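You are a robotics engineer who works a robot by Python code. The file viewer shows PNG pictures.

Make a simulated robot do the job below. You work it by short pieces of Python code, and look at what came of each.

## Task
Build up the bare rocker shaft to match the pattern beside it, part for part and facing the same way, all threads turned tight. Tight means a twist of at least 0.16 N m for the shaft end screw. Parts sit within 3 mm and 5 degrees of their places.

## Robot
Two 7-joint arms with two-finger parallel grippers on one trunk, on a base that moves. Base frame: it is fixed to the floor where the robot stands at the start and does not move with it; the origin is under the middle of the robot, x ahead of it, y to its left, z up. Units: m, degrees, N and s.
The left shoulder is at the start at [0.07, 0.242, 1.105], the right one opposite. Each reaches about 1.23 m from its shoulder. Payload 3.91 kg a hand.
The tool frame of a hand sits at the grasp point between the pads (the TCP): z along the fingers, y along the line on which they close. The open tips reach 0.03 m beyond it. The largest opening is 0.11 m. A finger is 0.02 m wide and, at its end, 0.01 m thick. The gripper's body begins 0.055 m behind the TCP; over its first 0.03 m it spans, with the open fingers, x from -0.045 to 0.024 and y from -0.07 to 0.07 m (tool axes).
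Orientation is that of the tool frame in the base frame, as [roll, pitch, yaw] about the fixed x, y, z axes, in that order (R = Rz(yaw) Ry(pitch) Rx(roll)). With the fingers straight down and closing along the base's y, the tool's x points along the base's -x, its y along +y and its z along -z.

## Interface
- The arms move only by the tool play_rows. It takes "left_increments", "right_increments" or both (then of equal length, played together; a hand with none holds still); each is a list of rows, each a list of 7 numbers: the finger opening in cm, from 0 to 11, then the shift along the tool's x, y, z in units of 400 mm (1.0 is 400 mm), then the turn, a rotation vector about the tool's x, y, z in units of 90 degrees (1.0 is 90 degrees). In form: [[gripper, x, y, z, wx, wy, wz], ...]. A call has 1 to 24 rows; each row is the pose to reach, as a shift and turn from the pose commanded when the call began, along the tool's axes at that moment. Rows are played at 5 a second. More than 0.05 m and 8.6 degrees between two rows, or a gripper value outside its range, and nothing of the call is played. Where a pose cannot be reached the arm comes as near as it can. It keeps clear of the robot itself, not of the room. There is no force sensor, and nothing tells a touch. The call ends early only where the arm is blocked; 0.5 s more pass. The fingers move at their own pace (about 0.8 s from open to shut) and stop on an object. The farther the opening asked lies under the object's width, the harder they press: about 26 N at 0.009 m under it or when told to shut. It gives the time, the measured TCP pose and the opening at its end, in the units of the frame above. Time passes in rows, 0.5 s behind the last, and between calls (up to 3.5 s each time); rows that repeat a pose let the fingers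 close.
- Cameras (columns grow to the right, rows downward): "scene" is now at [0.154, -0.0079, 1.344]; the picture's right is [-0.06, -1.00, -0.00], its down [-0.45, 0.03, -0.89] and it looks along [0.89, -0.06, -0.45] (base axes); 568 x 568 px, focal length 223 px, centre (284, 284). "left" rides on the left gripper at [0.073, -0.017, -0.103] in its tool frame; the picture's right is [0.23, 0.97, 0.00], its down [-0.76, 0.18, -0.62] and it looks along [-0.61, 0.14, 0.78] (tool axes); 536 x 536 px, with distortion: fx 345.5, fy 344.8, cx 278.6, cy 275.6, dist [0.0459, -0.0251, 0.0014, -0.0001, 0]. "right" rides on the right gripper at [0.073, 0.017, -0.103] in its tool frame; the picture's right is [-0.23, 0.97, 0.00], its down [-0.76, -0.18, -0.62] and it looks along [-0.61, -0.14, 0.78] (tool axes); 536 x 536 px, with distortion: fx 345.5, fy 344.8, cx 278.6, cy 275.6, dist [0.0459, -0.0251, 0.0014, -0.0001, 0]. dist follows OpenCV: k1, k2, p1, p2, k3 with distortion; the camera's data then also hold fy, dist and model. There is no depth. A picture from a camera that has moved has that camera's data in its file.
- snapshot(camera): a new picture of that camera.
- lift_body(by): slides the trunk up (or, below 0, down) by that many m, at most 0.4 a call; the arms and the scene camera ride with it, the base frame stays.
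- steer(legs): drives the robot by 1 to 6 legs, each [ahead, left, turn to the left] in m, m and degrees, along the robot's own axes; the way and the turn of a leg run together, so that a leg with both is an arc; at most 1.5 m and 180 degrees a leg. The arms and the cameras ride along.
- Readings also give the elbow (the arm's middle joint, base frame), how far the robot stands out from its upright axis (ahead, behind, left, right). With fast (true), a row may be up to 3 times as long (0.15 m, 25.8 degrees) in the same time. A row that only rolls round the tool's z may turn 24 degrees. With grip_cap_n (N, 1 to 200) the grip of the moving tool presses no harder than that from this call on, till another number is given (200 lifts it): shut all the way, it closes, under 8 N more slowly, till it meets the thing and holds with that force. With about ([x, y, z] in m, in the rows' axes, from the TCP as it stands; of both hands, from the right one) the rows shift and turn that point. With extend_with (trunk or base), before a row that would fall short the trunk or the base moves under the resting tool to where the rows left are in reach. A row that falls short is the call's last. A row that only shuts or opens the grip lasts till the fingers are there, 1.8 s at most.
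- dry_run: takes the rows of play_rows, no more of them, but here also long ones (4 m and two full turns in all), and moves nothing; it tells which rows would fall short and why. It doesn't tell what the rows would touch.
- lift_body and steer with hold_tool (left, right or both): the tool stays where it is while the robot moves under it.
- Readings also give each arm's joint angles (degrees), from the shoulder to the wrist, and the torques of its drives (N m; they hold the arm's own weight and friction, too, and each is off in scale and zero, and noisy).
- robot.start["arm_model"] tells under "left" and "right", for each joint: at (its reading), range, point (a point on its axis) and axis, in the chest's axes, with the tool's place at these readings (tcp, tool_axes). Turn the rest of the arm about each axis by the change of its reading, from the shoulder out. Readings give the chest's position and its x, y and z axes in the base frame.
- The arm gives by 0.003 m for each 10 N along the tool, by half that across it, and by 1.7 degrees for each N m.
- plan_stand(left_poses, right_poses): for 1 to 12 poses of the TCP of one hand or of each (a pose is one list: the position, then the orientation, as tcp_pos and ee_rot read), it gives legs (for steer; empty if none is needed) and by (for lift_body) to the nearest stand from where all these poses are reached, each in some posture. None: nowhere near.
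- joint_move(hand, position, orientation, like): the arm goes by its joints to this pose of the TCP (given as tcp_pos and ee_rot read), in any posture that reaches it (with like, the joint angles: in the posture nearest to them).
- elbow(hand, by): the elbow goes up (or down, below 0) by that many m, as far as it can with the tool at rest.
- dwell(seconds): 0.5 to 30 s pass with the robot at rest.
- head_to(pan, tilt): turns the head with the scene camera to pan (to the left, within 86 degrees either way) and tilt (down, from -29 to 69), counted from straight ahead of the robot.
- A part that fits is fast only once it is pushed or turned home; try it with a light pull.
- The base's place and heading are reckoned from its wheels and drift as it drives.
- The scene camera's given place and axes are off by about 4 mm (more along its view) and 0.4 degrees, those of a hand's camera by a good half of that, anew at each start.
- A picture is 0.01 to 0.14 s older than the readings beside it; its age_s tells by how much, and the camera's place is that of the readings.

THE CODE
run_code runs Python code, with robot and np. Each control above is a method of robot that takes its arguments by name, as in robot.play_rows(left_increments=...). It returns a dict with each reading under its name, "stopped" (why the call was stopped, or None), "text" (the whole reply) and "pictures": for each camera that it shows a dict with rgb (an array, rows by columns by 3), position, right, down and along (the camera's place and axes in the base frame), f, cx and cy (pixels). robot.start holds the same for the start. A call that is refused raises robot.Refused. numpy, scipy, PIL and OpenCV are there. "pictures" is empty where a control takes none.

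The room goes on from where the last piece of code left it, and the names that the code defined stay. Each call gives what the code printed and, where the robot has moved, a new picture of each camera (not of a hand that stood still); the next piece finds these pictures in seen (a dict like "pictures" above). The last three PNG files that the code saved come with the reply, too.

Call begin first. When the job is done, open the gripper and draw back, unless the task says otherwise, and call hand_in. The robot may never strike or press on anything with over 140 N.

Request:
begin()

```text
The code runs in /workdir/runs/start0.
time: 0.0
left_tcp_pos: [0.6661, 0.1834, 1.2674]
left_ee_rot: [179.9, -0.1, 180.0]
left_grip_width: 0.1099
left_joint angles: [106.8, 43.5, -70.7, 105.6, 111.5, -115.2, 69.1]
left_joint torques: [33.53, -8.43, 20.89, -2.34, 0.13, -0.25, -0.4]
left_elbow: [0.4638, 0.589, 1.2375]
right_tcp_pos: [0.6152, -0.4277, 1.222]
right_ee_rot: [180.0, -0.1, 180.0]
right_grip_width: 0.1099
right_joint angles: [110.1, 69.0, -77.6, 111.8, 109.5, -115.4, 48.1]
right_joint torques: [30.52, -13.2, 14.92, -3.49, -0.21, 0.23, 0.16]
right_elbow: [0.2794, -0.7341, 1.1906]
trunk travel left (down, up): [-0.55, 0.39]
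robot x, y, heading: [-0.0008, 0.0014, 0.1]
stands out: [0.727, 0.27, 0.679, 0.824]
chest position: [0.0091, -0.0016, 1.1038]
chest axes: [[1.0, 0.0, -0.0084], [0.0, 1.0, 0.0015], [0.0084, -0.0015, 1.0]]
head pan, tilt: [-3.6, 26.2]
at 0 s; pictures: scene, right, left
```

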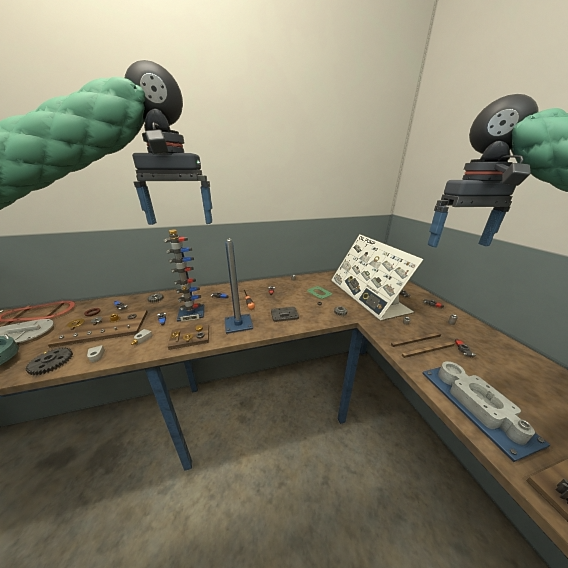

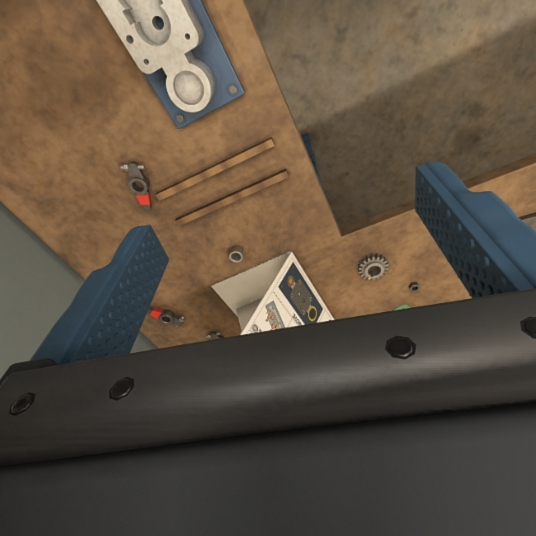

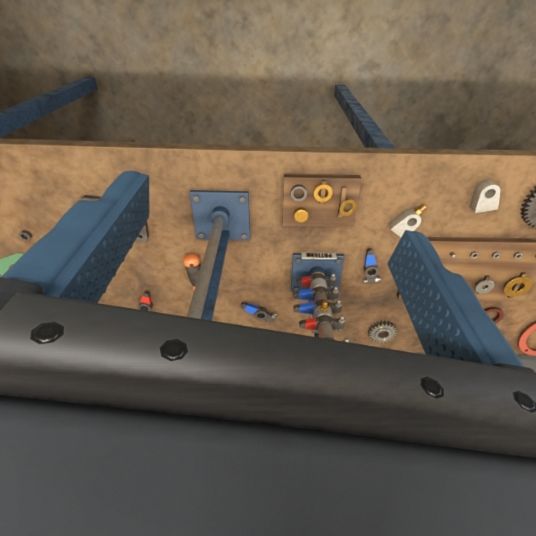

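```python
import numpy as np, cv2, time
from PIL import Image
print(robot.start.keys())
print(robot.start['arm_model'])
for k,p in robot.start['pictures'].items():
    print(k,{a:b for a,b in p.items() if a!='rgb'})
def crop(p,x0,y0,x1,y1,s,name):
    im=p['rgb'] if isinstance(p,dict) else p
    c=np.ascontiguousarray(im[y0:y1,x0:x1]).astype(np.uint8)
    c=cv2.resize(c,None,fx=s,fy=s,interpolation=cv2.INTER_CUBIC)
    Image.fromarray(c).save(name)
P=robot.start['pictures']
crop(P['scene'],0,200,300,400,4,'a.png')
crop(P['scene'],270,200,568,500,4,'b.png')
crop(P['left'],130,150,536,370,3,'c.png')
```

```text
dict_keys(['stopped', 'text', 'time', 'left_tcp_pos', 'left_ee_rot', 'left_grip_width', 'left_joint angles', 'left_joint torques', 'left_elbow', 'right_tcp_pos', 'right_ee_rot', 'right_grip_width', 'right_joint angles', 'right_joint torques', 'right_elbow', 'trunk travel left (down, up)', 'robot x, y, heading', 'stands out', 'chest position', 'chest axes', 'head pan, tilt', 'pictures', 'arm_model'])
{'left': {'at': [106.83, 43.52, -70.74, 105.63, 111.54, -115.22, 69.08], 'range': [[-66.0, 170.0], [-23.0, 147.0], [-147.0, 147.0], [2.0, 144.0], [-164.0, 164.0], [-115.0, 115.0], [-172.0, 172.0]], 'point': [[0.0607, 0.1576, 0.001], [0.0607, 0.2442, 0.0009], [0.173, 0.356, 0.0357], [0.4545, 0.5914, 0.1359], [0.535, 0.4743, 0.2178], [0.6425, 0.1877, 0.3647], [0.6434, 0.1876, 0.3097]], 'axis': [[0.0, -1.0, 0.0015], [-0.2976, 0.0015, 0.9547], [-0.6923, -0.6889, -0.2148], [0.4978, -0.2405, -0.8333], [-0.3165, 0.8442, -0.4327], [-0.9339, -0.3574, -0.0142], [-0.0158, 0.0017, 0.9999]], 'slides': [False, False, False, False, False, False, False], 'tcp': [0.6455, 0.1874, 0.1747], 'tool_axes': [[-0.9999, -0.0003, -0.0158], [-0.0003, 1.0, -0.0018], [0.0158, -0.0017, -0.9999]]}, 'right':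 {'at': [110.12, 68.98, -77.59, 111.84, 109.46, -115.38, 48.06], 'range': [[-66.0, 170.0], [-23.0, 147.0], [-147.0, 147.0], [2.0, 144.0], [-164.0, 164.0], [-115.0, 115.0], [-172.0, 172.0]], 'point': [[0.0607, -0.1542, 0.0015], [0.0607, -0.2408, 0.0016], [0.1152, -0.3922, 0.0223], [0.2711, -0.7325, 0.09], [0.3888, -0.6523, 0.1713], [0.5915, -0.4238, 0.3195], [0.5924, -0.4239, 0.2645]], 'axis': [[0.0, -1.0, 0.0015], [0.3519, -0.0014, -0.936], [0.3357, -0.9333, 0.1276], [-0.5314, -0.0758, 0.8437], [0.5971, 0.673, 0.4365], [0.7436, -0.6684, 0.0134], [0.0159, -0.0024, -0.9999]], 'slides': [False, False, False, False, False, False, False], 'tcp': [0.5945, -0.4243, 0.1295], 'tool_axes': [[-0.9999, 0.0001, -0.0159], [0.0001, 1.0, -0.0024], [0.0159, -0.0024, -0.9999]]}}
scene {'position': array([ 0.154 , -0.0079,  1.344 ]), 'right': array([-0.0626, -0.998 , -0.001 ]), 'down': array([-0.4487,  0.0291, -0.8932]), 'along': array([ 0.8915, -0.0555, -0.4496]), 'f': 223.1, 'cx': 284.0, 'cy': 284.0, 'age_s': 0.014}
right {'position': array([ 0.5415, -0.4121,  1.3253]), 'right': array([ 2.270e-01,  9.739e-01, -5.000e-04]), 'down': array([ 0.7628, -0.1775,  0.6218]), 'along': array([ 0.6055, -0.1415, -0.7832]), 'f': 345.5, 'cx': 278.6, 'cy': 275.6, 'fy': 344.8, 'dist': array([ 0.0459, -0.0251,  0.0014, -0.0001,  0.    ]), 'model': 'radial', 'age_s': 0.028}
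left {'position': array([0.5933, 0.1653, 1.3699]), 'right': array([-0.2287,  0.9735,  0.0015]), 'down': array([0.7619, 0.178 , 0.6228]), 'along': array([ 0.6061,  0.1435, -0.7824]), 'f': 345.5, 'cx': 278.6, 'cy': 275.6, 'fy': 344.8, 'dist': array([ 0.0459, -0.0251,  0.0014, -0.0001,  0.    ]), 'model': 'radial', 'age_s': 0.031}
at 0 s; pictures: a.png, b.png, c.png
```

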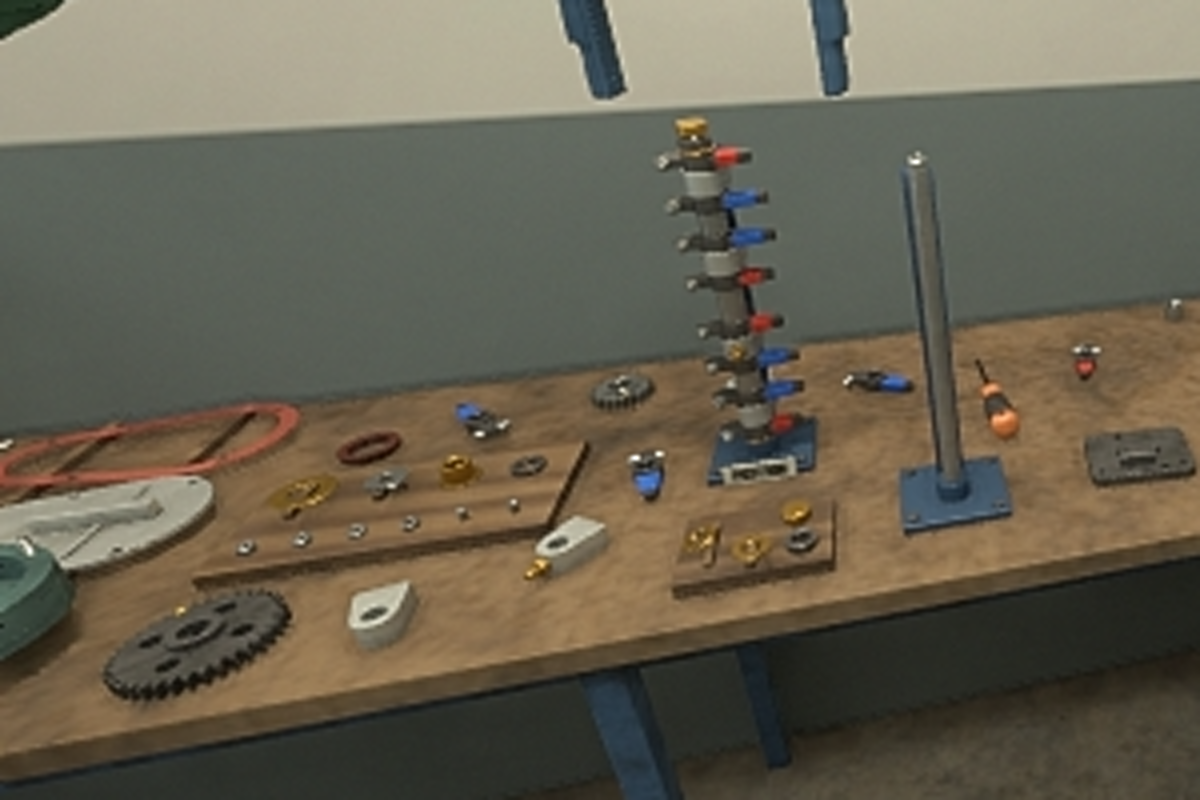

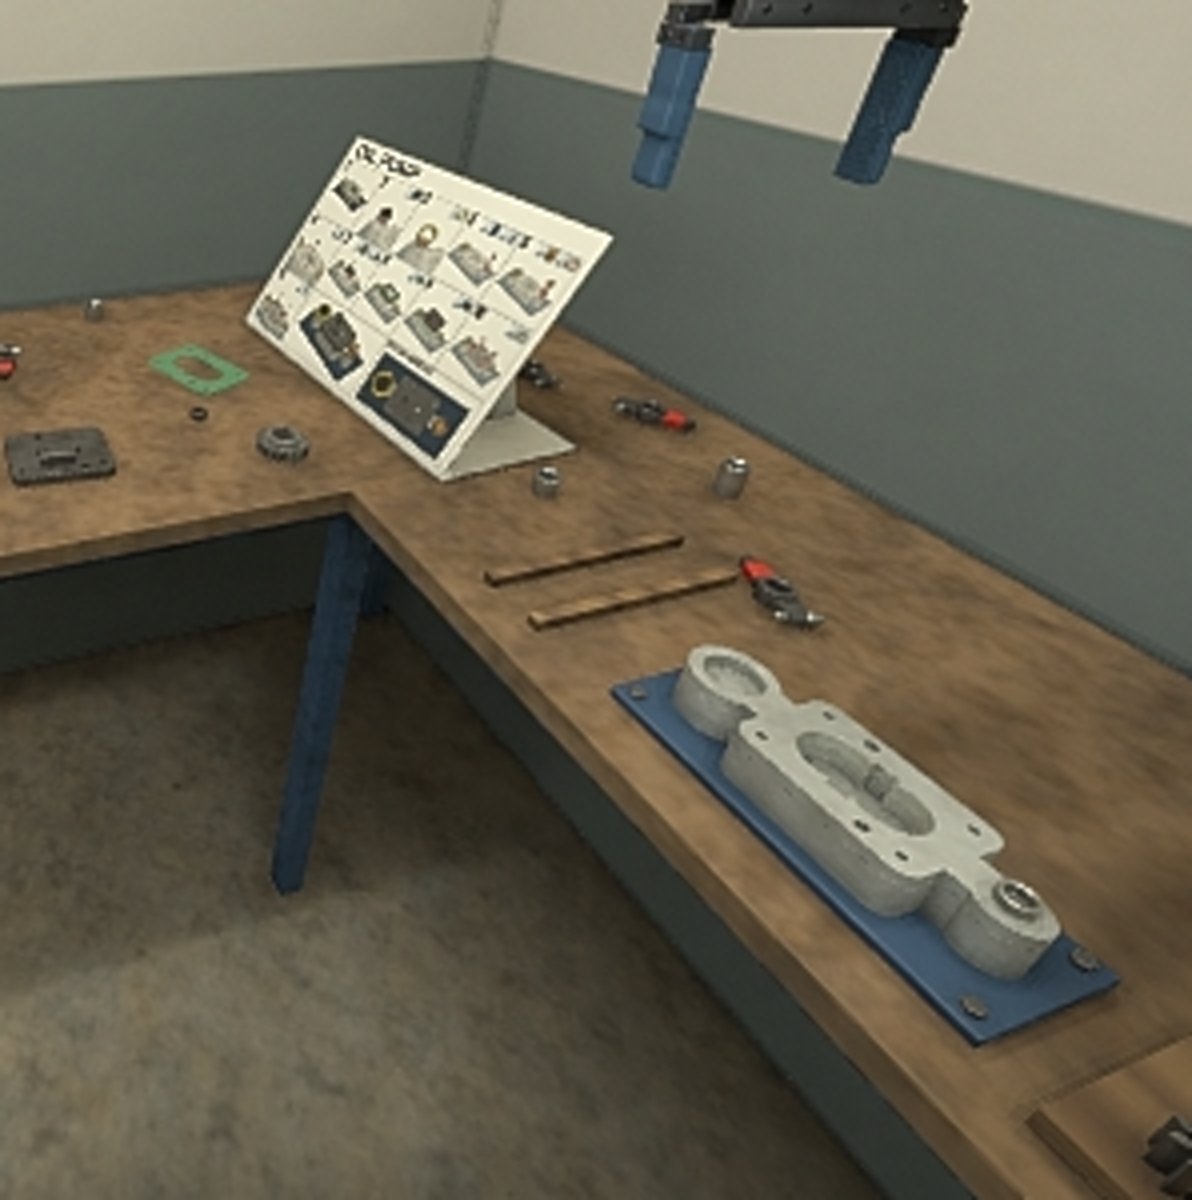

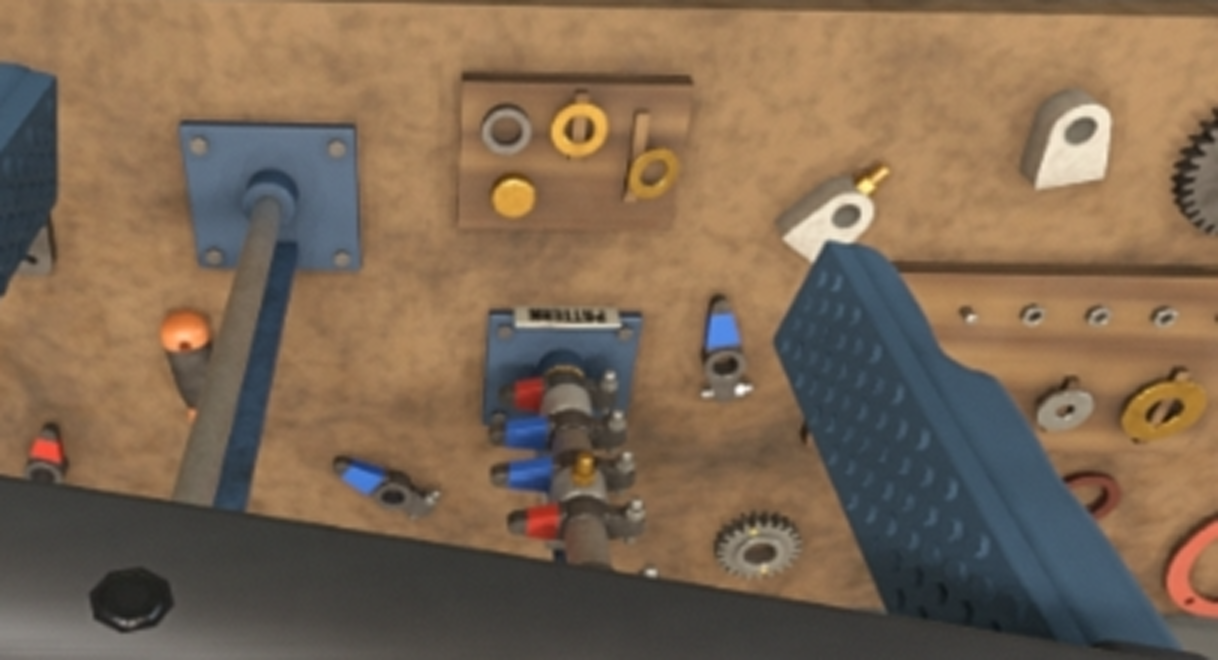

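```python
SV={}
for i,(pan,tilt) in enumerate([(60,35),(-60,35),(10,35)]):
    r=robot.head_to(pan=pan,tilt=tilt)
    s=robot.snapshot(camera='scene')
    p=s['pictures']['scene']; SV[i]=p
    crop(p,0,0,568,568,2,f's{i}.png')
print(r['text'])
```

```text
time: 6.0
left_tcp_pos: [0.666, 0.1832, 1.2671]
left_ee_rot: [179.9, -0.1, 180.0]
left_grip_width: 0.1099
left_joint angles: [106.8, 43.5, -70.8, 105.6, 111.6, -115.3, 69.1]
left_joint torques: [33.73, -7.53, 20.81, -2.9, 0.23, -0.29, -0.63]
left_elbow: [0.4638, 0.589, 1.2375]
right_tcp_pos: [0.6156, -0.428, 1.2222]
right_ee_rot: [179.9, -0.1, 180.0]
right_grip_width: 0.1099
right_joint angles: [110.1, 69.0, -77.6, 111.7, 109.5, -115.4, 48.0]
right_joint torques: [30.17, -13.61, 15.42, -3.9, -0.15, 0.17, 0.21]
right_elbow: [0.2794, -0.7341, 1.1906]
trunk travel left (down, up): [-0.55, 0.39]
robot x, y, heading: [-0.0008, 0.0014, 0.1]
stands out: [0.727, 0.27, 0.679, 0.824]
chest position: [0.0091, -0.0016, 1.1038]
chest axes: [[1.0, 0.0, -0.0084], [0.0, 1.0, 0.0015], [0.0084, -0.0015, 1.0]]
head pan, tilt: [9.9, 34.9]
at 6 s; pictures: scene, s0.png, s1.png, s2.png
```

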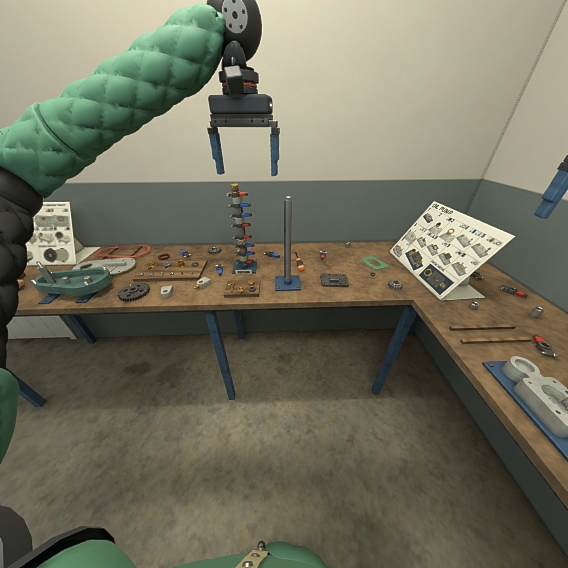

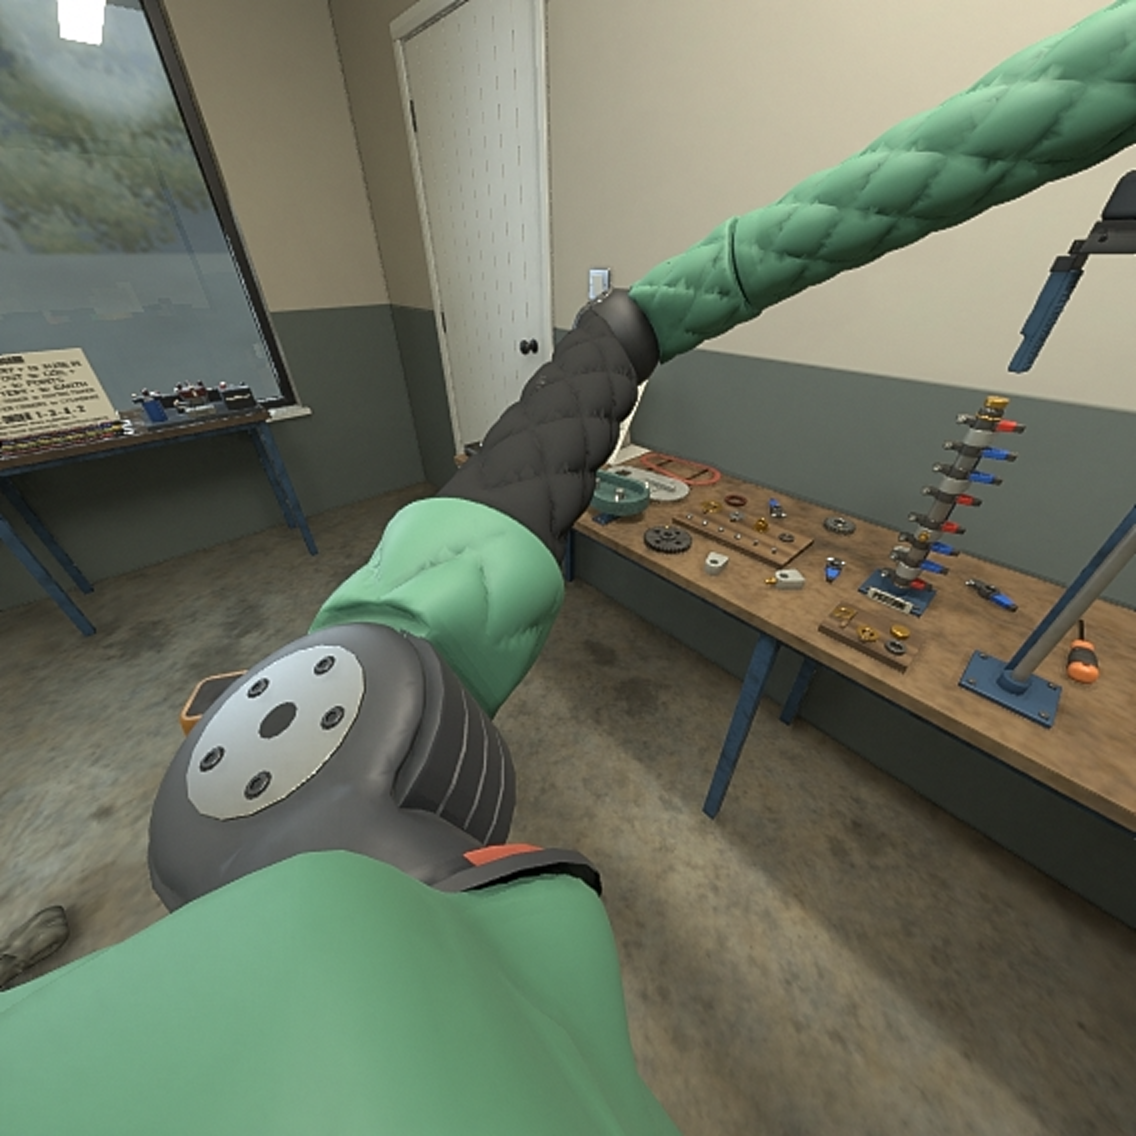

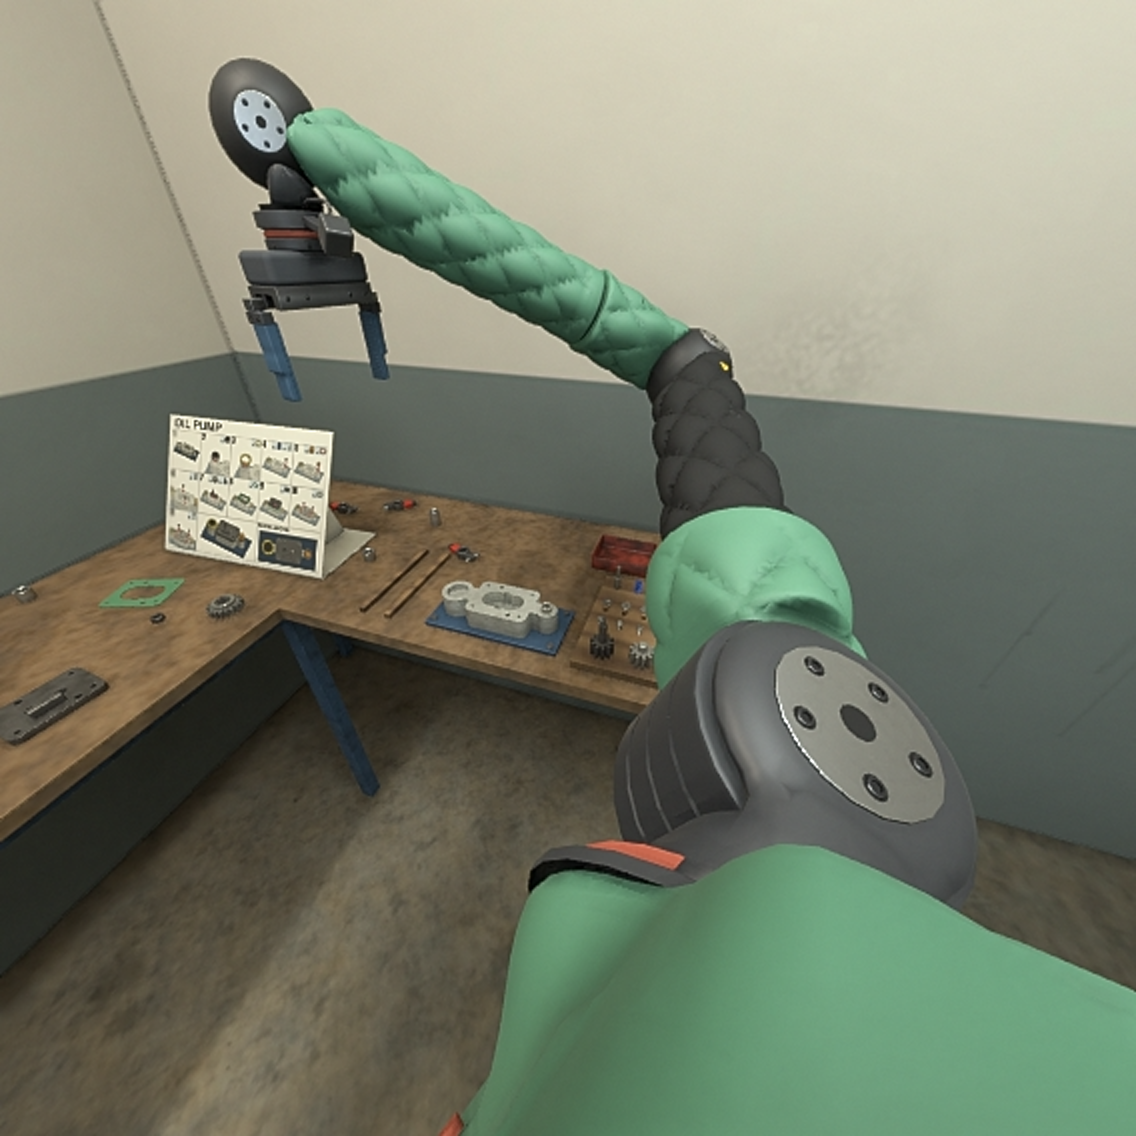

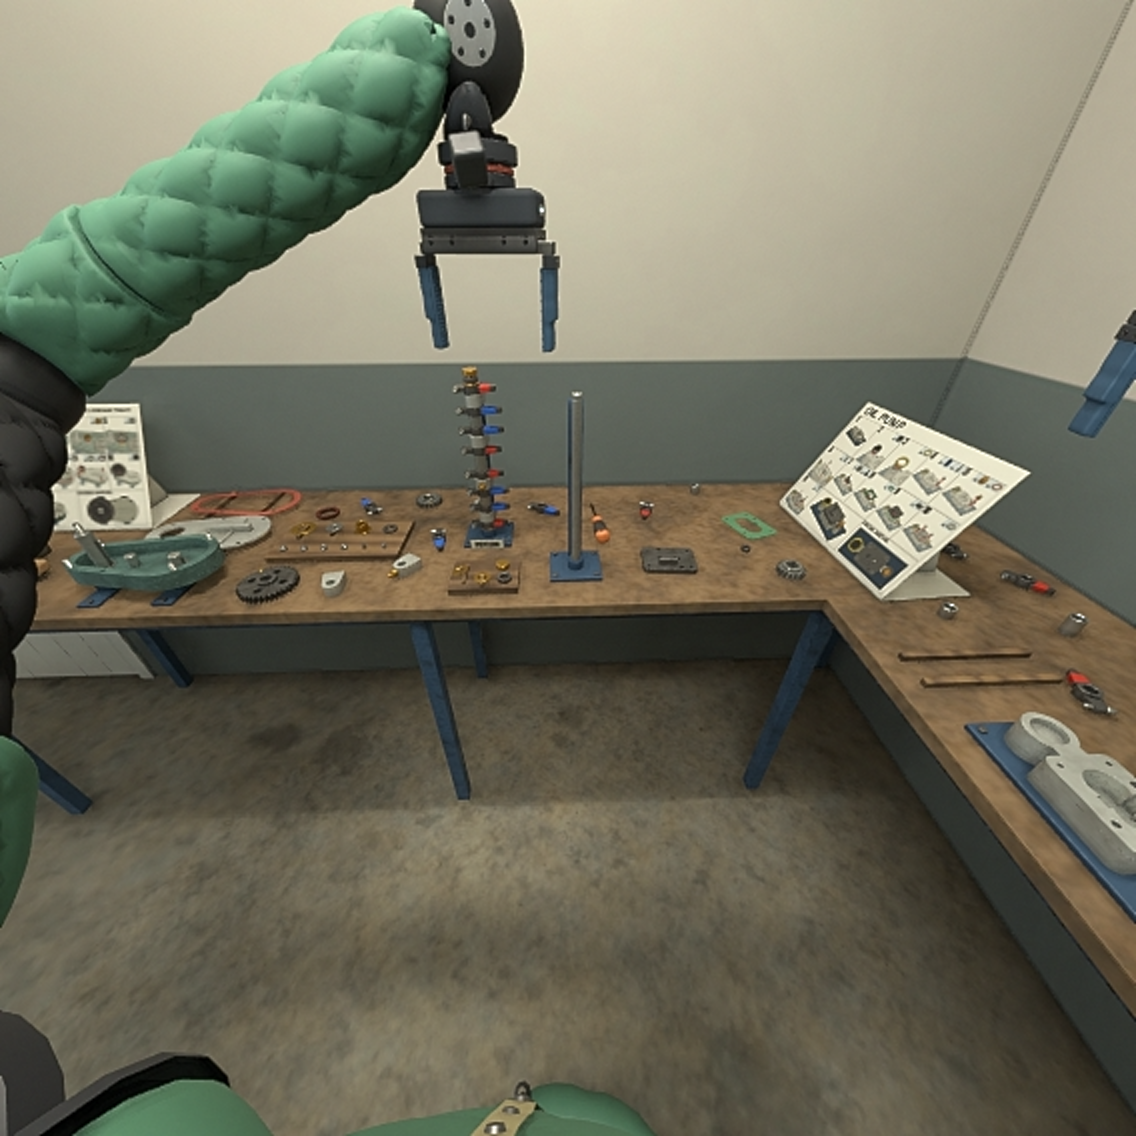

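```python
lib=r'''
import numpy as np, cv2, time, pickle
from PIL import Image
from scipy.spatial.transform import Rotation as Rot
from scipy.optimize import least_squares
np.set_printoptions(precision=4,suppress=True,linewidth=160)
def crop(p,x0,y0,x1,y1,s,name=None,grid=0,gamma=1.0):
    im=p['rgb'] if isinstance(p,dict) else p
    x0=int(max(0,x0));y0=int(max(0,y0));x1=int(min(im.shape[1],x1));y1=int(min(im.shape[0],y1))
    c=np.ascontiguousarray(im[y0:y1,x0:x1]).astype(np.uint8)
    c=cv2.resize(c,None,fx=s,fy=s,interpolation=cv2.INTER_CUBIC)
    if gamma!=1.0: c=(255*(c/255.0)**gamma).astype(np.uint8)
    if grid:
        for x in range((x0//grid+1)*grid,x1,grid):
            X=int((x-x0+0.5)*s); cv2.line(c,(X,0),(X,8),(255,255,0),1); cv2.putText(c,str(x),(X-12,20),0,0.4,(255,255,0),1)
        for y in range((y0//grid+1)*grid,y1,grid):
            Y=int((y-y0+0.5)*s); cv2.line(c,(0,Y),(8,Y),(255,255,0),1); cv2.putText(c,str(y),(10,Y+4),0,0.4,(255,255,0),1)
    if name: Image.fromarray(c).save(name)
    return c
def Kof(p):
    return np.array([[p['f'],0,p['cx']],[0,p.get('fy',p['f']),p['cy']],[0,0,1.0]]), np.array(p.get('dist',np.zeros(5)),float)
def Rcam(p):
    M=np.array([p['right'],p['down'],p['along']],float).T
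    U,_,V=np.linalg.svd(M); return U@V
def ray(p,u,v):
    K,D=Kof(p)
    x=cv2.undistortPoints(np.array([[[u,v]]],float),K,D)[0,0]
    d=Rcam(p)@np.array([x[0],x[1],1.0]); return np.array(p['position'],float),d/np.linalg.norm(d)
def proj(p,X):
    X=np.atleast_2d(np.array(X,float)); K,D=Kof(p)
    c=(X-p['position'])@Rcam(p)
    z=np.maximum(c[:,2],1e-4)
    x=c[:,0]/z;y=c[:,1]/z;r2=np.minimum(x*x+y*y,2.0)
    k=1+D[0]*r2+D[1]*r2*r2
    xd=x*k+2*D[2]*x*y+D[3]*(r2+2*x*x); yd=y*k+D[2]*(r2+2*y*y)+2*D[3]*x*y
    return np.stack([K[0,0]*xd+K[0,2],K[1,1]*yd+K[1,2]],1)
def onz(p,u,v,z):
    o,d=ray(p,u,v); return o+d*(z-o[2])/d[2]
def tri(obs):
    A=np.zeros((3,3));b=np.zeros(3);rs=[]
    for p,u,v in obs:
        o,d=ray(p,u,v);M=np.eye(3)-np.outer(d,d);A+=M;b+=M@o;rs.append((o,M))
    X=np.linalg.solve(A,b)
    return X,[round(float(np.linalg.norm(M@(X-o))),4) for o,M in rs]
def E2R(e): return Rot.from_euler('xyz',e,degrees=True).as_matrix()
def R2E(R): return Rot.from_matrix(R).as_euler('xyz',degrees=True)
def Rz(a): return Rot.from_euler('z',a,degrees=True).as_matrix()
def Ry(a): return Rot.from_euler('y',a,degrees=True).as_matrix()
def Rx(a): return Rot.from_euler('x',a,degrees=True).as_matrix()
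'''
open('lib.py','w').write(lib); exec(lib)
P=robot.start['pictures']
sc=[(902,470),(998,457),(1012,512),(905,530)]
lc=[(360,270),(198,266),(181,122),(356,125)]
for a,b in zip(sc,lc):
    print(tri([(P['scene'],a[0]/4-.5,200+a[1]/4-.5),(P['left'],130+b[0]/3-.5,150+b[1]/3-.5)]))
print('shaft top', tri([(P['scene'],917/4,200+158/4),(SV[2],577/2,395/2)]))
```

```text
(array([0.9723, 0.197 , 0.7795]), [0.002, 0.002])
(array([0.9925, 0.0931, 0.7797]), [0.0039, 0.0039])
(array([0.8934, 0.073 , 0.778 ]), [0.0022, 0.0022])
(array([0.8708, 0.1765, 0.7782]), [0.0023, 0.0023])
shaft top (array([0.9529, 0.1388, 1.1256]), [0.0011, 0.0011])
at 6 s; pictures: none, as the robot has not moved
```

```python
lib2=r'''
def ortho(p,z,xr,yr,res,name=None,step=0.1,T=None):
    # image: up = +x, left = +y
    xs=np.arange(xr[1],xr[0],-res); ys=np.arange(yr[1],yr[0],-res)
    XX,YY=np.meshgrid(xs,ys,indexing='ij')
    W=np.stack([XX.ravel(),YY.ravel(),np.full(XX.size,z)],1)
    if T is not None: W=W@T[0].T+T[1]
    uv=proj(p,W).astype(np.float32)
    c=(W-p['position'])@Rcam(p); uv[(c[:,2]<0.01)]=-10
    im=cv2.remap(np.ascontiguousarray(p['rgb']).astype(np.uint8),uv[:,0].reshape(XX.shape),uv[:,1].reshape(XX.shape),cv2.INTER_CUBIC)
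    if step:
        for x in np.arange(np.ceil(xr[0]/step)*step,xr[1],step):
            Y=int(round((xr[1]-x)/res)); cv2.line(im,(0,Y),(12,Y),(255,255,0),1); cv2.putText(im,'%.3g'%round(x,3),(14,Y+4),0,0.4,(255,255,0),1)
            for y in np.arange(np.ceil(yr[0]/step)*step,yr[1],step):
                X=int(round((yr[1]-y)/res)); cv2.circle(im,(X,Y),1,(255,255,0),-1)
        for y in np.arange(np.ceil(yr[0]/step)*step,yr[1],step):
            X=int(round((yr[1]-y)/res)); cv2.line(im,(X,0),(X,12),(255,255,0),1); cv2.putText(im,'%.3g'%round(y,3),(X-14,24),0,0.4,(255,255,0),1)
    if name: Image.fromarray(im).save(name)
    return im
'''
open('lib.py','a').write(lib2); exec(lib2)
ortho(SV[2],0.77,(-0.2,1.7),(-1.1,1.5),0.002,'a.png')
ortho(SV[1],0.77,(-0.6,1.7),(-1.3,0.3),0.002,'b.png')
print(onz(SV[2],100/2,628/2,0.77),onz(SV[2],822/2,601/2,0.77))
```

```text
[0.595  0.9632 0.77  ] [ 0.8995 -0.359   0.77  ]
at 6 s; pictures: a.png, b.png
```

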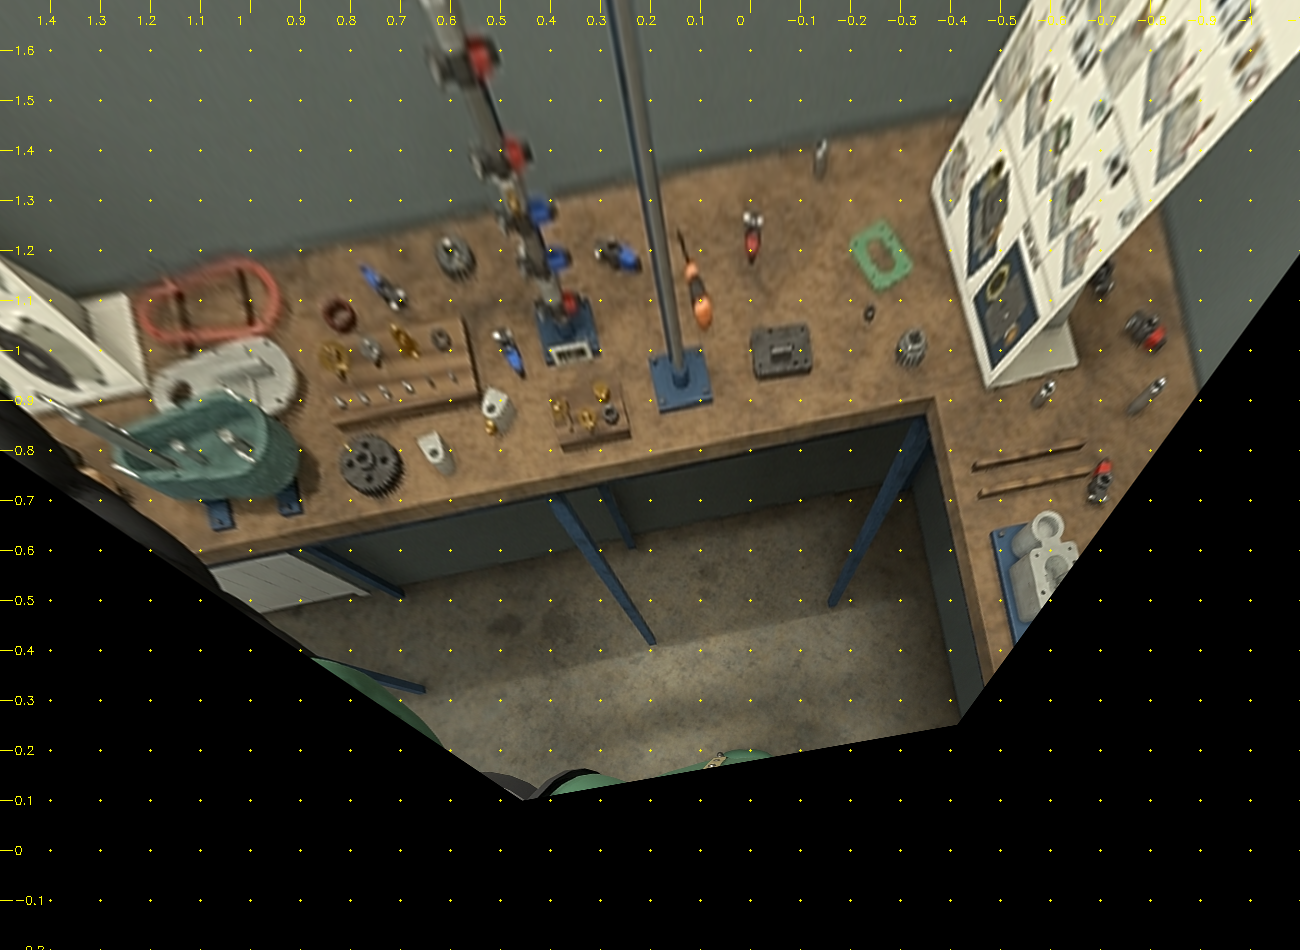

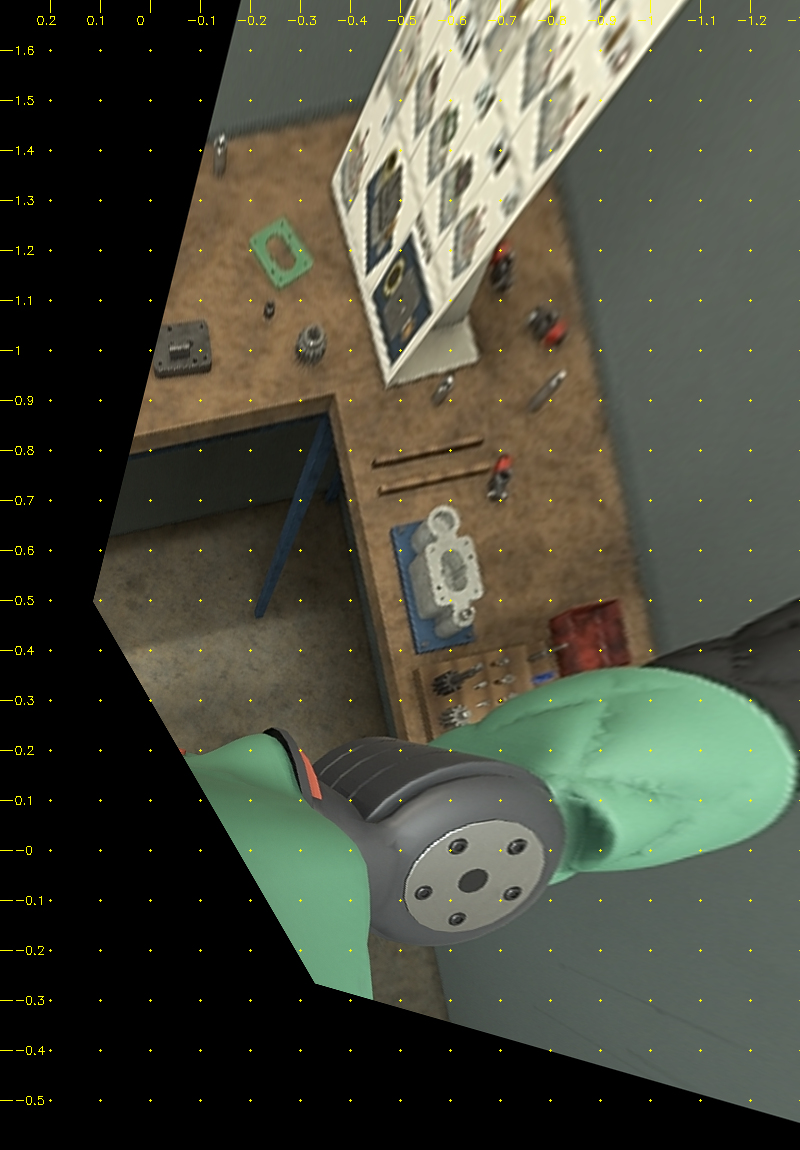

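```python
lib3=r'''
ST={}   # last readings
CMD={}
GRIP={'left':11.0,'right':11.0}
def upd(r):
    for k,v in r.items():
        if k not in('pictures','text'): ST[k]=v
    return r
def meas(h): return np.array(ST[h+'_tcp_pos'],float),E2R(ST[h+'_ee_rot'])
def sync(h=None):
    for k in ([h] if h else ['left','right']): CMD[k]=meas(k)
def snap(c):
    r=robot.snapshot(camera=c); upd(r)
    p=dict(r['pictures'][c])
    if c!='scene' and c+'_tcp_pos' in ST:
        p['tcp']=meas(c); p['hand']=c; p['q']=ST.get(c+'_joint angles'); p['w']=ST.get(c+'_grip_width')
    return p
def interp(p0,R0,p1,R1,step,astep):
    rv=Rot.from_matrix(R0.T@R1).as_rotvec()
    n=max(1,int(np.ceil(max(np.linalg.norm(p1-p0)/step,np.degrees(np.linalg.norm(rv))/astep)-1e-6)))
    return [(p0+(p1-p0)*i/n,R0@Rot.from_rotvec(rv*i/n).as_matrix()) for i in range(1,n+1)]
def rows_of(base,poses,g):
    p0,R0=base
    return [[float(g)]+[float(a) for a in R0.T@(p-p0)/0.4]+[float(a) for a in Rot.from_matrix(R0.T@R).as_rotvec()/(np.pi/2)] for p,R in poses]
def play(h,poses,g=None,**kw):
    if g is not None: GRIP[h]=g
    i=0
    while i<len(poses):
        n=min(24,len(poses)-i)
        while n>1 and Rot.from_matrix(CMD[h][1].T@poses[i+n-1][1]).magnitude()>np.radians(170): n-=1
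        ch=poses[i:i+n]
        r=robot.play_rows(**{h+'_increments':rows_of(CMD[h],ch,GRIP[h])},**kw); upd(r); ST['text']=r['text']
        CMD[h]=(np.array(ch[-1][0],float),ch[-1][1])
        if r['stopped']:
            print('STOPPED',r['stopped']); sync(h); raise RuntimeError('stopped: '+str(r['stopped']))
        i+=n
    return r
def path(h,wps,step=0.035,astep=7.0):
    cur=CMD[h]; out=[]
    for p,R in wps:
        p=np.array(p,float); R=cur[1] if R is None else R
        out+=interp(cur[0],cur[1],p,R,step,astep); cur=(p,R)
    return out
def move(h,p,R=None,g=None,step=0.035,astep=7.0,**kw):
    return play(h,path(h,[(p,R)],step,astep),g,**kw)
def dry(h,wps):
    ps=path(h,wps,0.12,25)
    r=robot.dry_run(**{h+'_increments':rows_of(CMD[h],ps[:24],GRIP[h])}); return r['text']
def err(h):
    p,R=meas(h); return (p-CMD[h][0])*1000, np.degrees(Rot.from_matrix(R@CMD[h][1].T).as_rotvec())
def status(h):
    e=err(h); print(h,'tcp',np.array(ST[h+'_tcp_pos']),ST[h+'_ee_rot'],'w',ST[h+'_grip_width'],'err mm',e[0].round(1),'deg',e[1].round(2),'\n  q',ST[h+'_joint angles'],'elbow',ST[h+'_elbow'])
DOWN=np.array([[-1,0,0],[0,1,0],[0,0,-1.0]])
def ori(yaw,tilt=0,roll=0):
    # fingers down, camera toward -heading; tilt>0 swings the fingers toward the heading (yaw); roll about tool z
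    return Rz(yaw)@Ry(-tilt)@DOWN@Rz(roll)
'''
open('lib.py','a').write(lib3); exec(lib3)
r=upd(robot.lift_body(by=0.15))
r=upd(robot.steer(legs=[[0,0,13],[0.22,0.05,0]]))
print(r['text']); sync()
r=robot.head_to(pan=0,tilt=45)
print(robot.snapshot(camera='left').keys())
```

```text
time: 12.0
left_tcp_pos: [0.8063, 0.4295, 1.4187]
left_ee_rot: [179.7, 0.0, -166.7]
left_grip_width: 0.1099
left_joint angles: [106.7, 43.6, -70.5, 106.0, 111.6, -115.3, 69.4]
left_joint torques: [32.13, -9.18, 18.54, -1.16, 0.09, -0.24, -0.49]
left_elbow: [0.5183, 0.7812, 1.3862]
right_tcp_pos: [0.8975, -0.1784, 1.3719]
right_ee_rot: [179.8, -0.1, -166.8]
right_grip_width: 0.1099
right_joint angles: [109.7, 69.2, -77.0, 112.1, 109.5, -115.5, 48.2]
right_joint torques: [29.41, -14.03, 15.56, -4.4, -0.3, 0.33, 0.17]
right_elbow: [0.6404, -0.5517, 1.3387]
trunk travel left (down, up): [-0.701, 0.239]
robot x, y, heading: [0.1993, 0.0922, 13.4]
stands out: [0.725, 0.27, 0.679, 0.826]
chest position: [0.2106, 0.0986, 1.2562]
chest axes: [[0.9733, 0.2293, -0.0078], [-0.2293, 0.9734, 0.0017], [0.008, 0.0001, 1.0]]
head pan, tilt: [9.9, 34.9]
dict_keys(['stopped', 'text', 'taken', 'pictures'])
at 13 s; pictures: scene, right, left
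```

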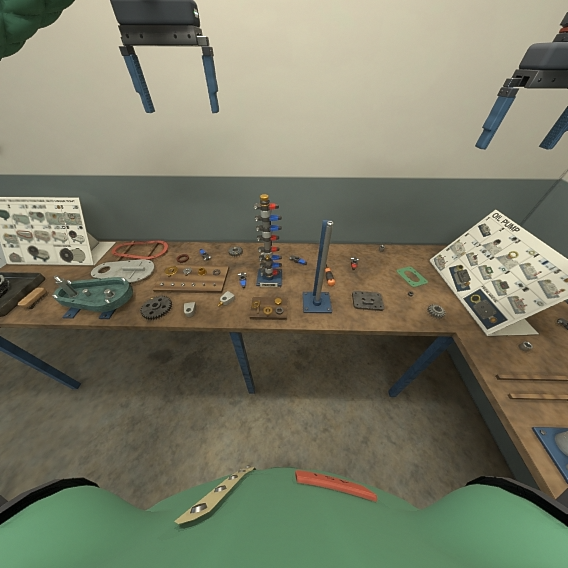

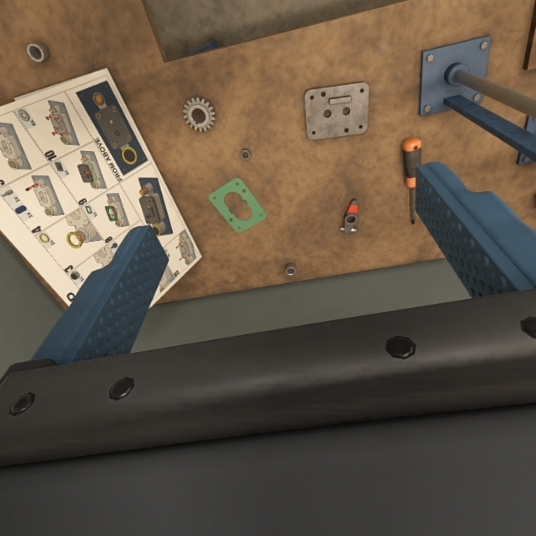

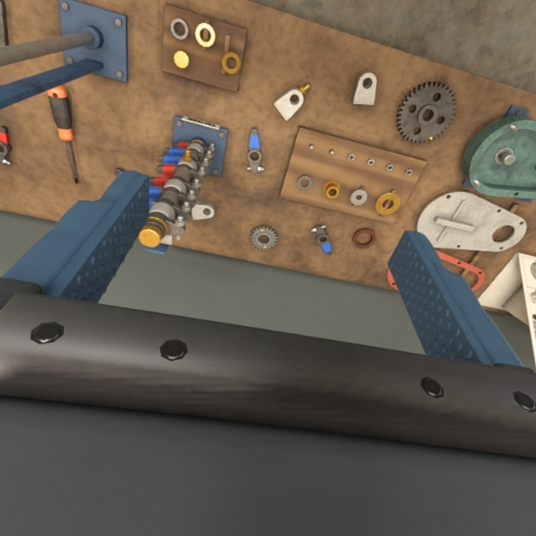

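```python
lib4=r'''
YB=13.2
RB=Rz(YB)
def B(u,v,z): return RB@np.array([u,v,z],float)
def Bi(p): return np.array(p,float)@RB
TB=(RB,np.zeros(3))
def bo(yaw=0,tilt=0,roll=0): return ori(YB+yaw,tilt,roll)
'''
open('lib.py','a').write(lib4); exec(lib4)
print(Bi(CMD['left'][0]),Bi(CMD['right'][0]))
print(dry('left',[(B(0.85,0.55,1.25),bo(0,-15))]))
print(dry('right',[(B(0.70,-0.75,1.25),bo(0,-15))]))
```

```text
[0.8831 0.234  1.4187] [ 0.833  -0.3786  1.3719]
every row is in reach
right hand would fall short: row 3, 4 (row 3: joint 1, 3, 6 at its end (1 is at the shoulder); short by 0.086 m and 3.0 degrees; another posture of the arm reaches the last pose; with extend_with the robot looks for a place from which the rows are in reach)
at 13 s; pictures: scene
```

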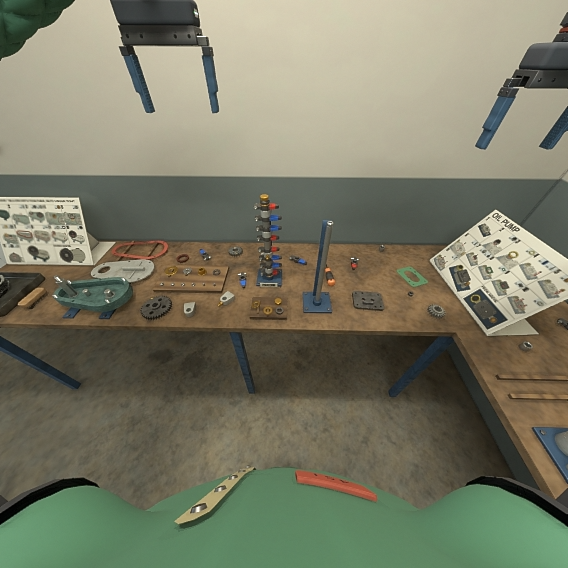

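```python
lib5=r'''
AM=robot.start['arm_model']
def chest():
    A=np.array(ST['chest axes'],float).T
    U,_,V=np.linalg.svd(A); return np.array(ST['chest position'],float),U@V
def rod(a,t):
    K=np.array([[0,-a[2],a[1]],[a[2],0,-a[0]],[-a[1],a[0],0]]); return np.eye(3)+np.sin(t)*K+(1-np.cos(t))*K@K
def fk(h,q,ch=None,full=False):
    m=AM[h]; c,R=ch if ch is not None else chest(); t=c.copy(); R=R.copy(); pts=[];axs=[]
    for i in range(7):
        a=np.array(m['axis'][i]);a=a/np.linalg.norm(a);p=np.array(m['point'][i])
        pts.append(R@p+t);axs.append(R@a)
        Q=rod(a,np.radians(q[i]-m['at'][i])); t=t+R@(p-Q@p); R=R@Q
    T=np.array(m['tool_axes']).T;U,_,V=np.linalg.svd(T)
    out=(R@np.array(m['tcp'])+t,R@U@V)
    return out+(np.array(pts),np.array(axs)) if full else out
def ik(h,p,R,q0,ch=None,marg=3,it=80,center=0.0):
    rg=np.array(AM[h]['range']);lo=rg[:,0]+marg;hi=rg[:,1]-marg
    q=np.clip(np.array(q0,float),lo,hi); ch=ch if ch is not None else chest()
    for k in range(it):
        P,Q,pts,ax=fk(h,q,ch,True)
        e=np.r_[p-P,0.3*Rot.from_matrix(R@Q.T).as_rotvec()]
        if np.linalg.norm(e)<2e-4 and (center==0 or k>25): break
        J=np.vstack([np.cross(ax,P-pts).T,0.3*ax.T]); w=np.ones(7)
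        for _ in range(3):
            Jw=J*w; Ji=Jw.T@np.linalg.inv(Jw@Jw.T+1e-4*np.eye(6)); dq=np.degrees(Ji@e)
            if center and k<it-15:
                s=(2*q-lo-hi)/(hi-lo); dq+=(np.eye(7)-Ji@Jw)@(-center*s**5*w)
            bad=((q>=hi-1e-6)&(dq>0))|((q<=lo+1e-6)&(dq<0))
            if not bad.any(): break
            w[bad]=0
        m=np.abs(dq).max()
        if m>15: dq*=15/m
        q=np.clip(q+dq,lo,hi)
    P,Q=fk(h,q,ch); return q,float(np.linalg.norm(np.r_[p-P,0.3*Rot.from_matrix(R@Q.T).as_rotvec()]))
def iks(h,p,R,n=24,ch=None,seed=0):
    rg=np.array(AM[h]['range']);rs=np.random.RandomState(seed);out=[]
    for i in range(n):
        q,e=ik(h,p,R,rs.uniform(rg[:,0],rg[:,1]) if i else ST[h+'_joint angles'],ch,center=15)
        if e<2e-3 and all(np.abs(q-o[0]).max()>15 for o in out):
            out.append((q,np.minimum(q-rg[:,0],rg[:,1]-q).min(),Bi(fk(h,q,ch,True)[2][3])))
    return sorted(out,key=lambda o:-o[1])
def showik(h,p,R,**k):
    for q,m,e in iks(h,p,R,**k): print('  ',q.round(0),'margin',round(m),'elbow(B)',e.round(2))
def jmove(h,p,R,like=None):
    kw={} if like is None else {'like':[float(a) for a in like]}
    r=upd(robot.joint_move(hand=h,position=[float(a) for a in p],orientation=[float(a) for a in R2E(R)],**kw))
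    if r['stopped']: print('STOPPED',r['stopped']); sync(h)
    else: CMD[h]=(np.array(p,float),R)
    return r
'''
open('lib.py','a').write(lib5); exec(lib5)
for h in['left','right']:
    P_,Q_=fk(h,ST[h+'_joint angles']); print(P_-meas(h)[0],R2E(Q_))
showik('right',B(0.70,-0.75,1.25),bo(0,-15))
print()
showik('right',B(0.65,-0.75,1.25),bo(-45,0))
print()
showik('right',B(0.95,-0.94,0.8),bo(-45,0))
print()
showik('left',B(0.938,-0.078,1.15),bo(0,0))
print()
showik('left',B(0.938,-0.078,0.85),bo(0,60))
print()
showik('right',B(0.938,-0.078,0.85),bo(0,60))
```

```text
[-0.0115 -0.0012  0.007 ] [ 179.9565    0.5034 -166.7161]
[-0.012  -0.0009  0.0081] [ 179.9669    0.5084 -166.7887]
   [ 106.    3.   85.   97. -121.  -89. -101.] margin 26 elbow(B) [ 0.81 -0.25  1.41]
   [107.   2.  87.  97.  58.  88.  80.] margin 25 elbow(B) [ 0.8  -0.25  1.42]
   [ 14. 119. -24.  97. 116. -94.  -5.] margin 21 elbow(B) [ 0.26 -0.67  1.51]
   [165.  27. 138.  97. 158. -65. -36.] margin 5 elbow(B) [ 0.44 -0.46  1.7 ]

   [ 113.    4.   87.  106. -112.  -85.  -64.] margin 27 elbow(B) [ 0.78 -0.27  1.47]
   [110.   4.  85. 106.  70.  88. 115.] margin 27 elbow(B) [ 0.79 -0.27  1.45]
   [  48.  115.  -44.  106.  -72.   92. -137.] margin 23 elbow(B) [ 0.15 -0.69  1.42]
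   [ 51. 114. -46. 106. 106. -94.  43.] margin 21 elbow(B) [ 0.15 -0.7   1.4 ]
   [ 29. 126. -40. 106. 119. -77.  36.] margin 21 elbow(B) [ 0.17 -0.64  1.53]

   [ 73.  36. 108.  24. -92. -74. -16.] margin 22 elbow(B) [ 0.69 -0.54  1.12]
   [ 64.  58. -75.  24.  91. -74.   9.] margin 22 elbow(B) [ 0.58 -0.63  1.12]
   [ 55.  55. -40.  24.  64. -80.   8.] margin 22 elbow(B) [ 0.58 -0.62  1.09]
   [ 67.  35.  86.  24. -66. -80. -15.] margin 22 elbow(B) [ 0.68 -0.53  1.09]
   [ 60.  36.  63.  24. -40. -84. -12.] margin 22 elbow(B) [ 0.66 -0.54  1.07]
   [ 51.  46.   7.  24.  20. -87.   1.] margin 22 elbow(B) [ 0.6  -0.59  1.05]
   [ 53.  42.  29.  24.  -3. -87.  -4.] margin 22 elbow(B) [ 0.62 -0.57  1.05]
   [ 71.  35. 100.  24.  98.  76. 164.] margin 8 elbow(B) [ 0.68 -0.53  1.11]

   [102.  16. -96.  96. 101. -86.  79.] margin 29 elbow(B) [0.81 0.4  1.37]
   [ 102.   16.  -95.   96.  -79.   87. -101.] margin 28 elbow(B) [0.81 0.4  1.36]

   [ 56.  18. -89. 106.  -4. -88.  89.] margin 27 elbow(B) [0.73 0.42 0.96]
   [ 17.   1. -45. 106. -30. -75.  45.] margin 24 elbow(B) [0.47 0.27 0.75]
   [  17.    1.  -45.  106.  150.   75. -135.] margin 14 elbow(B) [0.47 0.27 0.75]
   [  93.    4. -130.  106. -157.   81.  -50.] margin 7 elbow(B) [0.83 0.3  1.26]

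   [  3.   4. -16. 120. -13. -64.  18.] margin 24 elbow(B) [ 0.35 -0.22  0.72]
   [ 34.  41. -62. 120.  -7. -73.  71.] margin 24 elbow(B) [ 0.54 -0.52  0.91]
   [ 51.  45. -82. 120.  -4. -74.  86.] margin 24 elbow(B) [ 0.61 -0.55  1.  ]
   [ 65.  45. -99. 120.  -1. -75.  97.] margin 24 elbow(B) [ 0.66 -0.55  1.08]
at 13 s; pictures: none, as the robot has not moved
```

```python
IM={}
move('left',B(0.85,0.55,1.25),bo(0,-15)); status('left'); IM['l1']=snap('left')
move('left',B(0.85,0.95,1.25),bo(20,-10)); status('left'); IM['l2']=snap('left')
move('right',B(0.70,-0.70,1.28),bo(-45,0)); status('right'); IM['r1']=snap('right')
for k in['l1','l2','r1']: crop(IM[k],0,0,536,380,2.4,k+'.png')
```

```text
left tcp [0.7044 0.732  1.2486] [-180.0, -15.2, -166.9] w 0.1099 err mm [ 2.5  2.4 -1.4] deg [-0.05  0.19 -0.1 ] 
  q [112.3, 72.6, -96.8, 106.6, 109.8, -113.9, 37.4] elbow [0.2752, 0.8852, 1.3276]
left tcp [0.6108 1.1198 1.2476] [-179.7, -10.4, -146.8] w 0.1099 err mm [ 0.2  0.8 -2.4] deg [-0.47  0.17  0.05] 
  q [119.1, 79.4, -104.7, 67.4, 91.1, -114.6, 7.7] elbow [0.2111, 0.8882, 1.3135]
right tcp [ 0.8621 -0.3954  1.3127] [-179.7, -0.1, 164.6] w 0.1099 err mm [ 20.7 126.3  32.7] deg [-0.24  0.21 16.4 ] 
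  q [125.6, 90.1, -97.3, 111.9, 101.1, -116.1, 53.0] elbow [0.4799, -0.6434, 1.2804]
at 25 s; pictures: scene, right, left, l1.png, l2.png, r1.png
```

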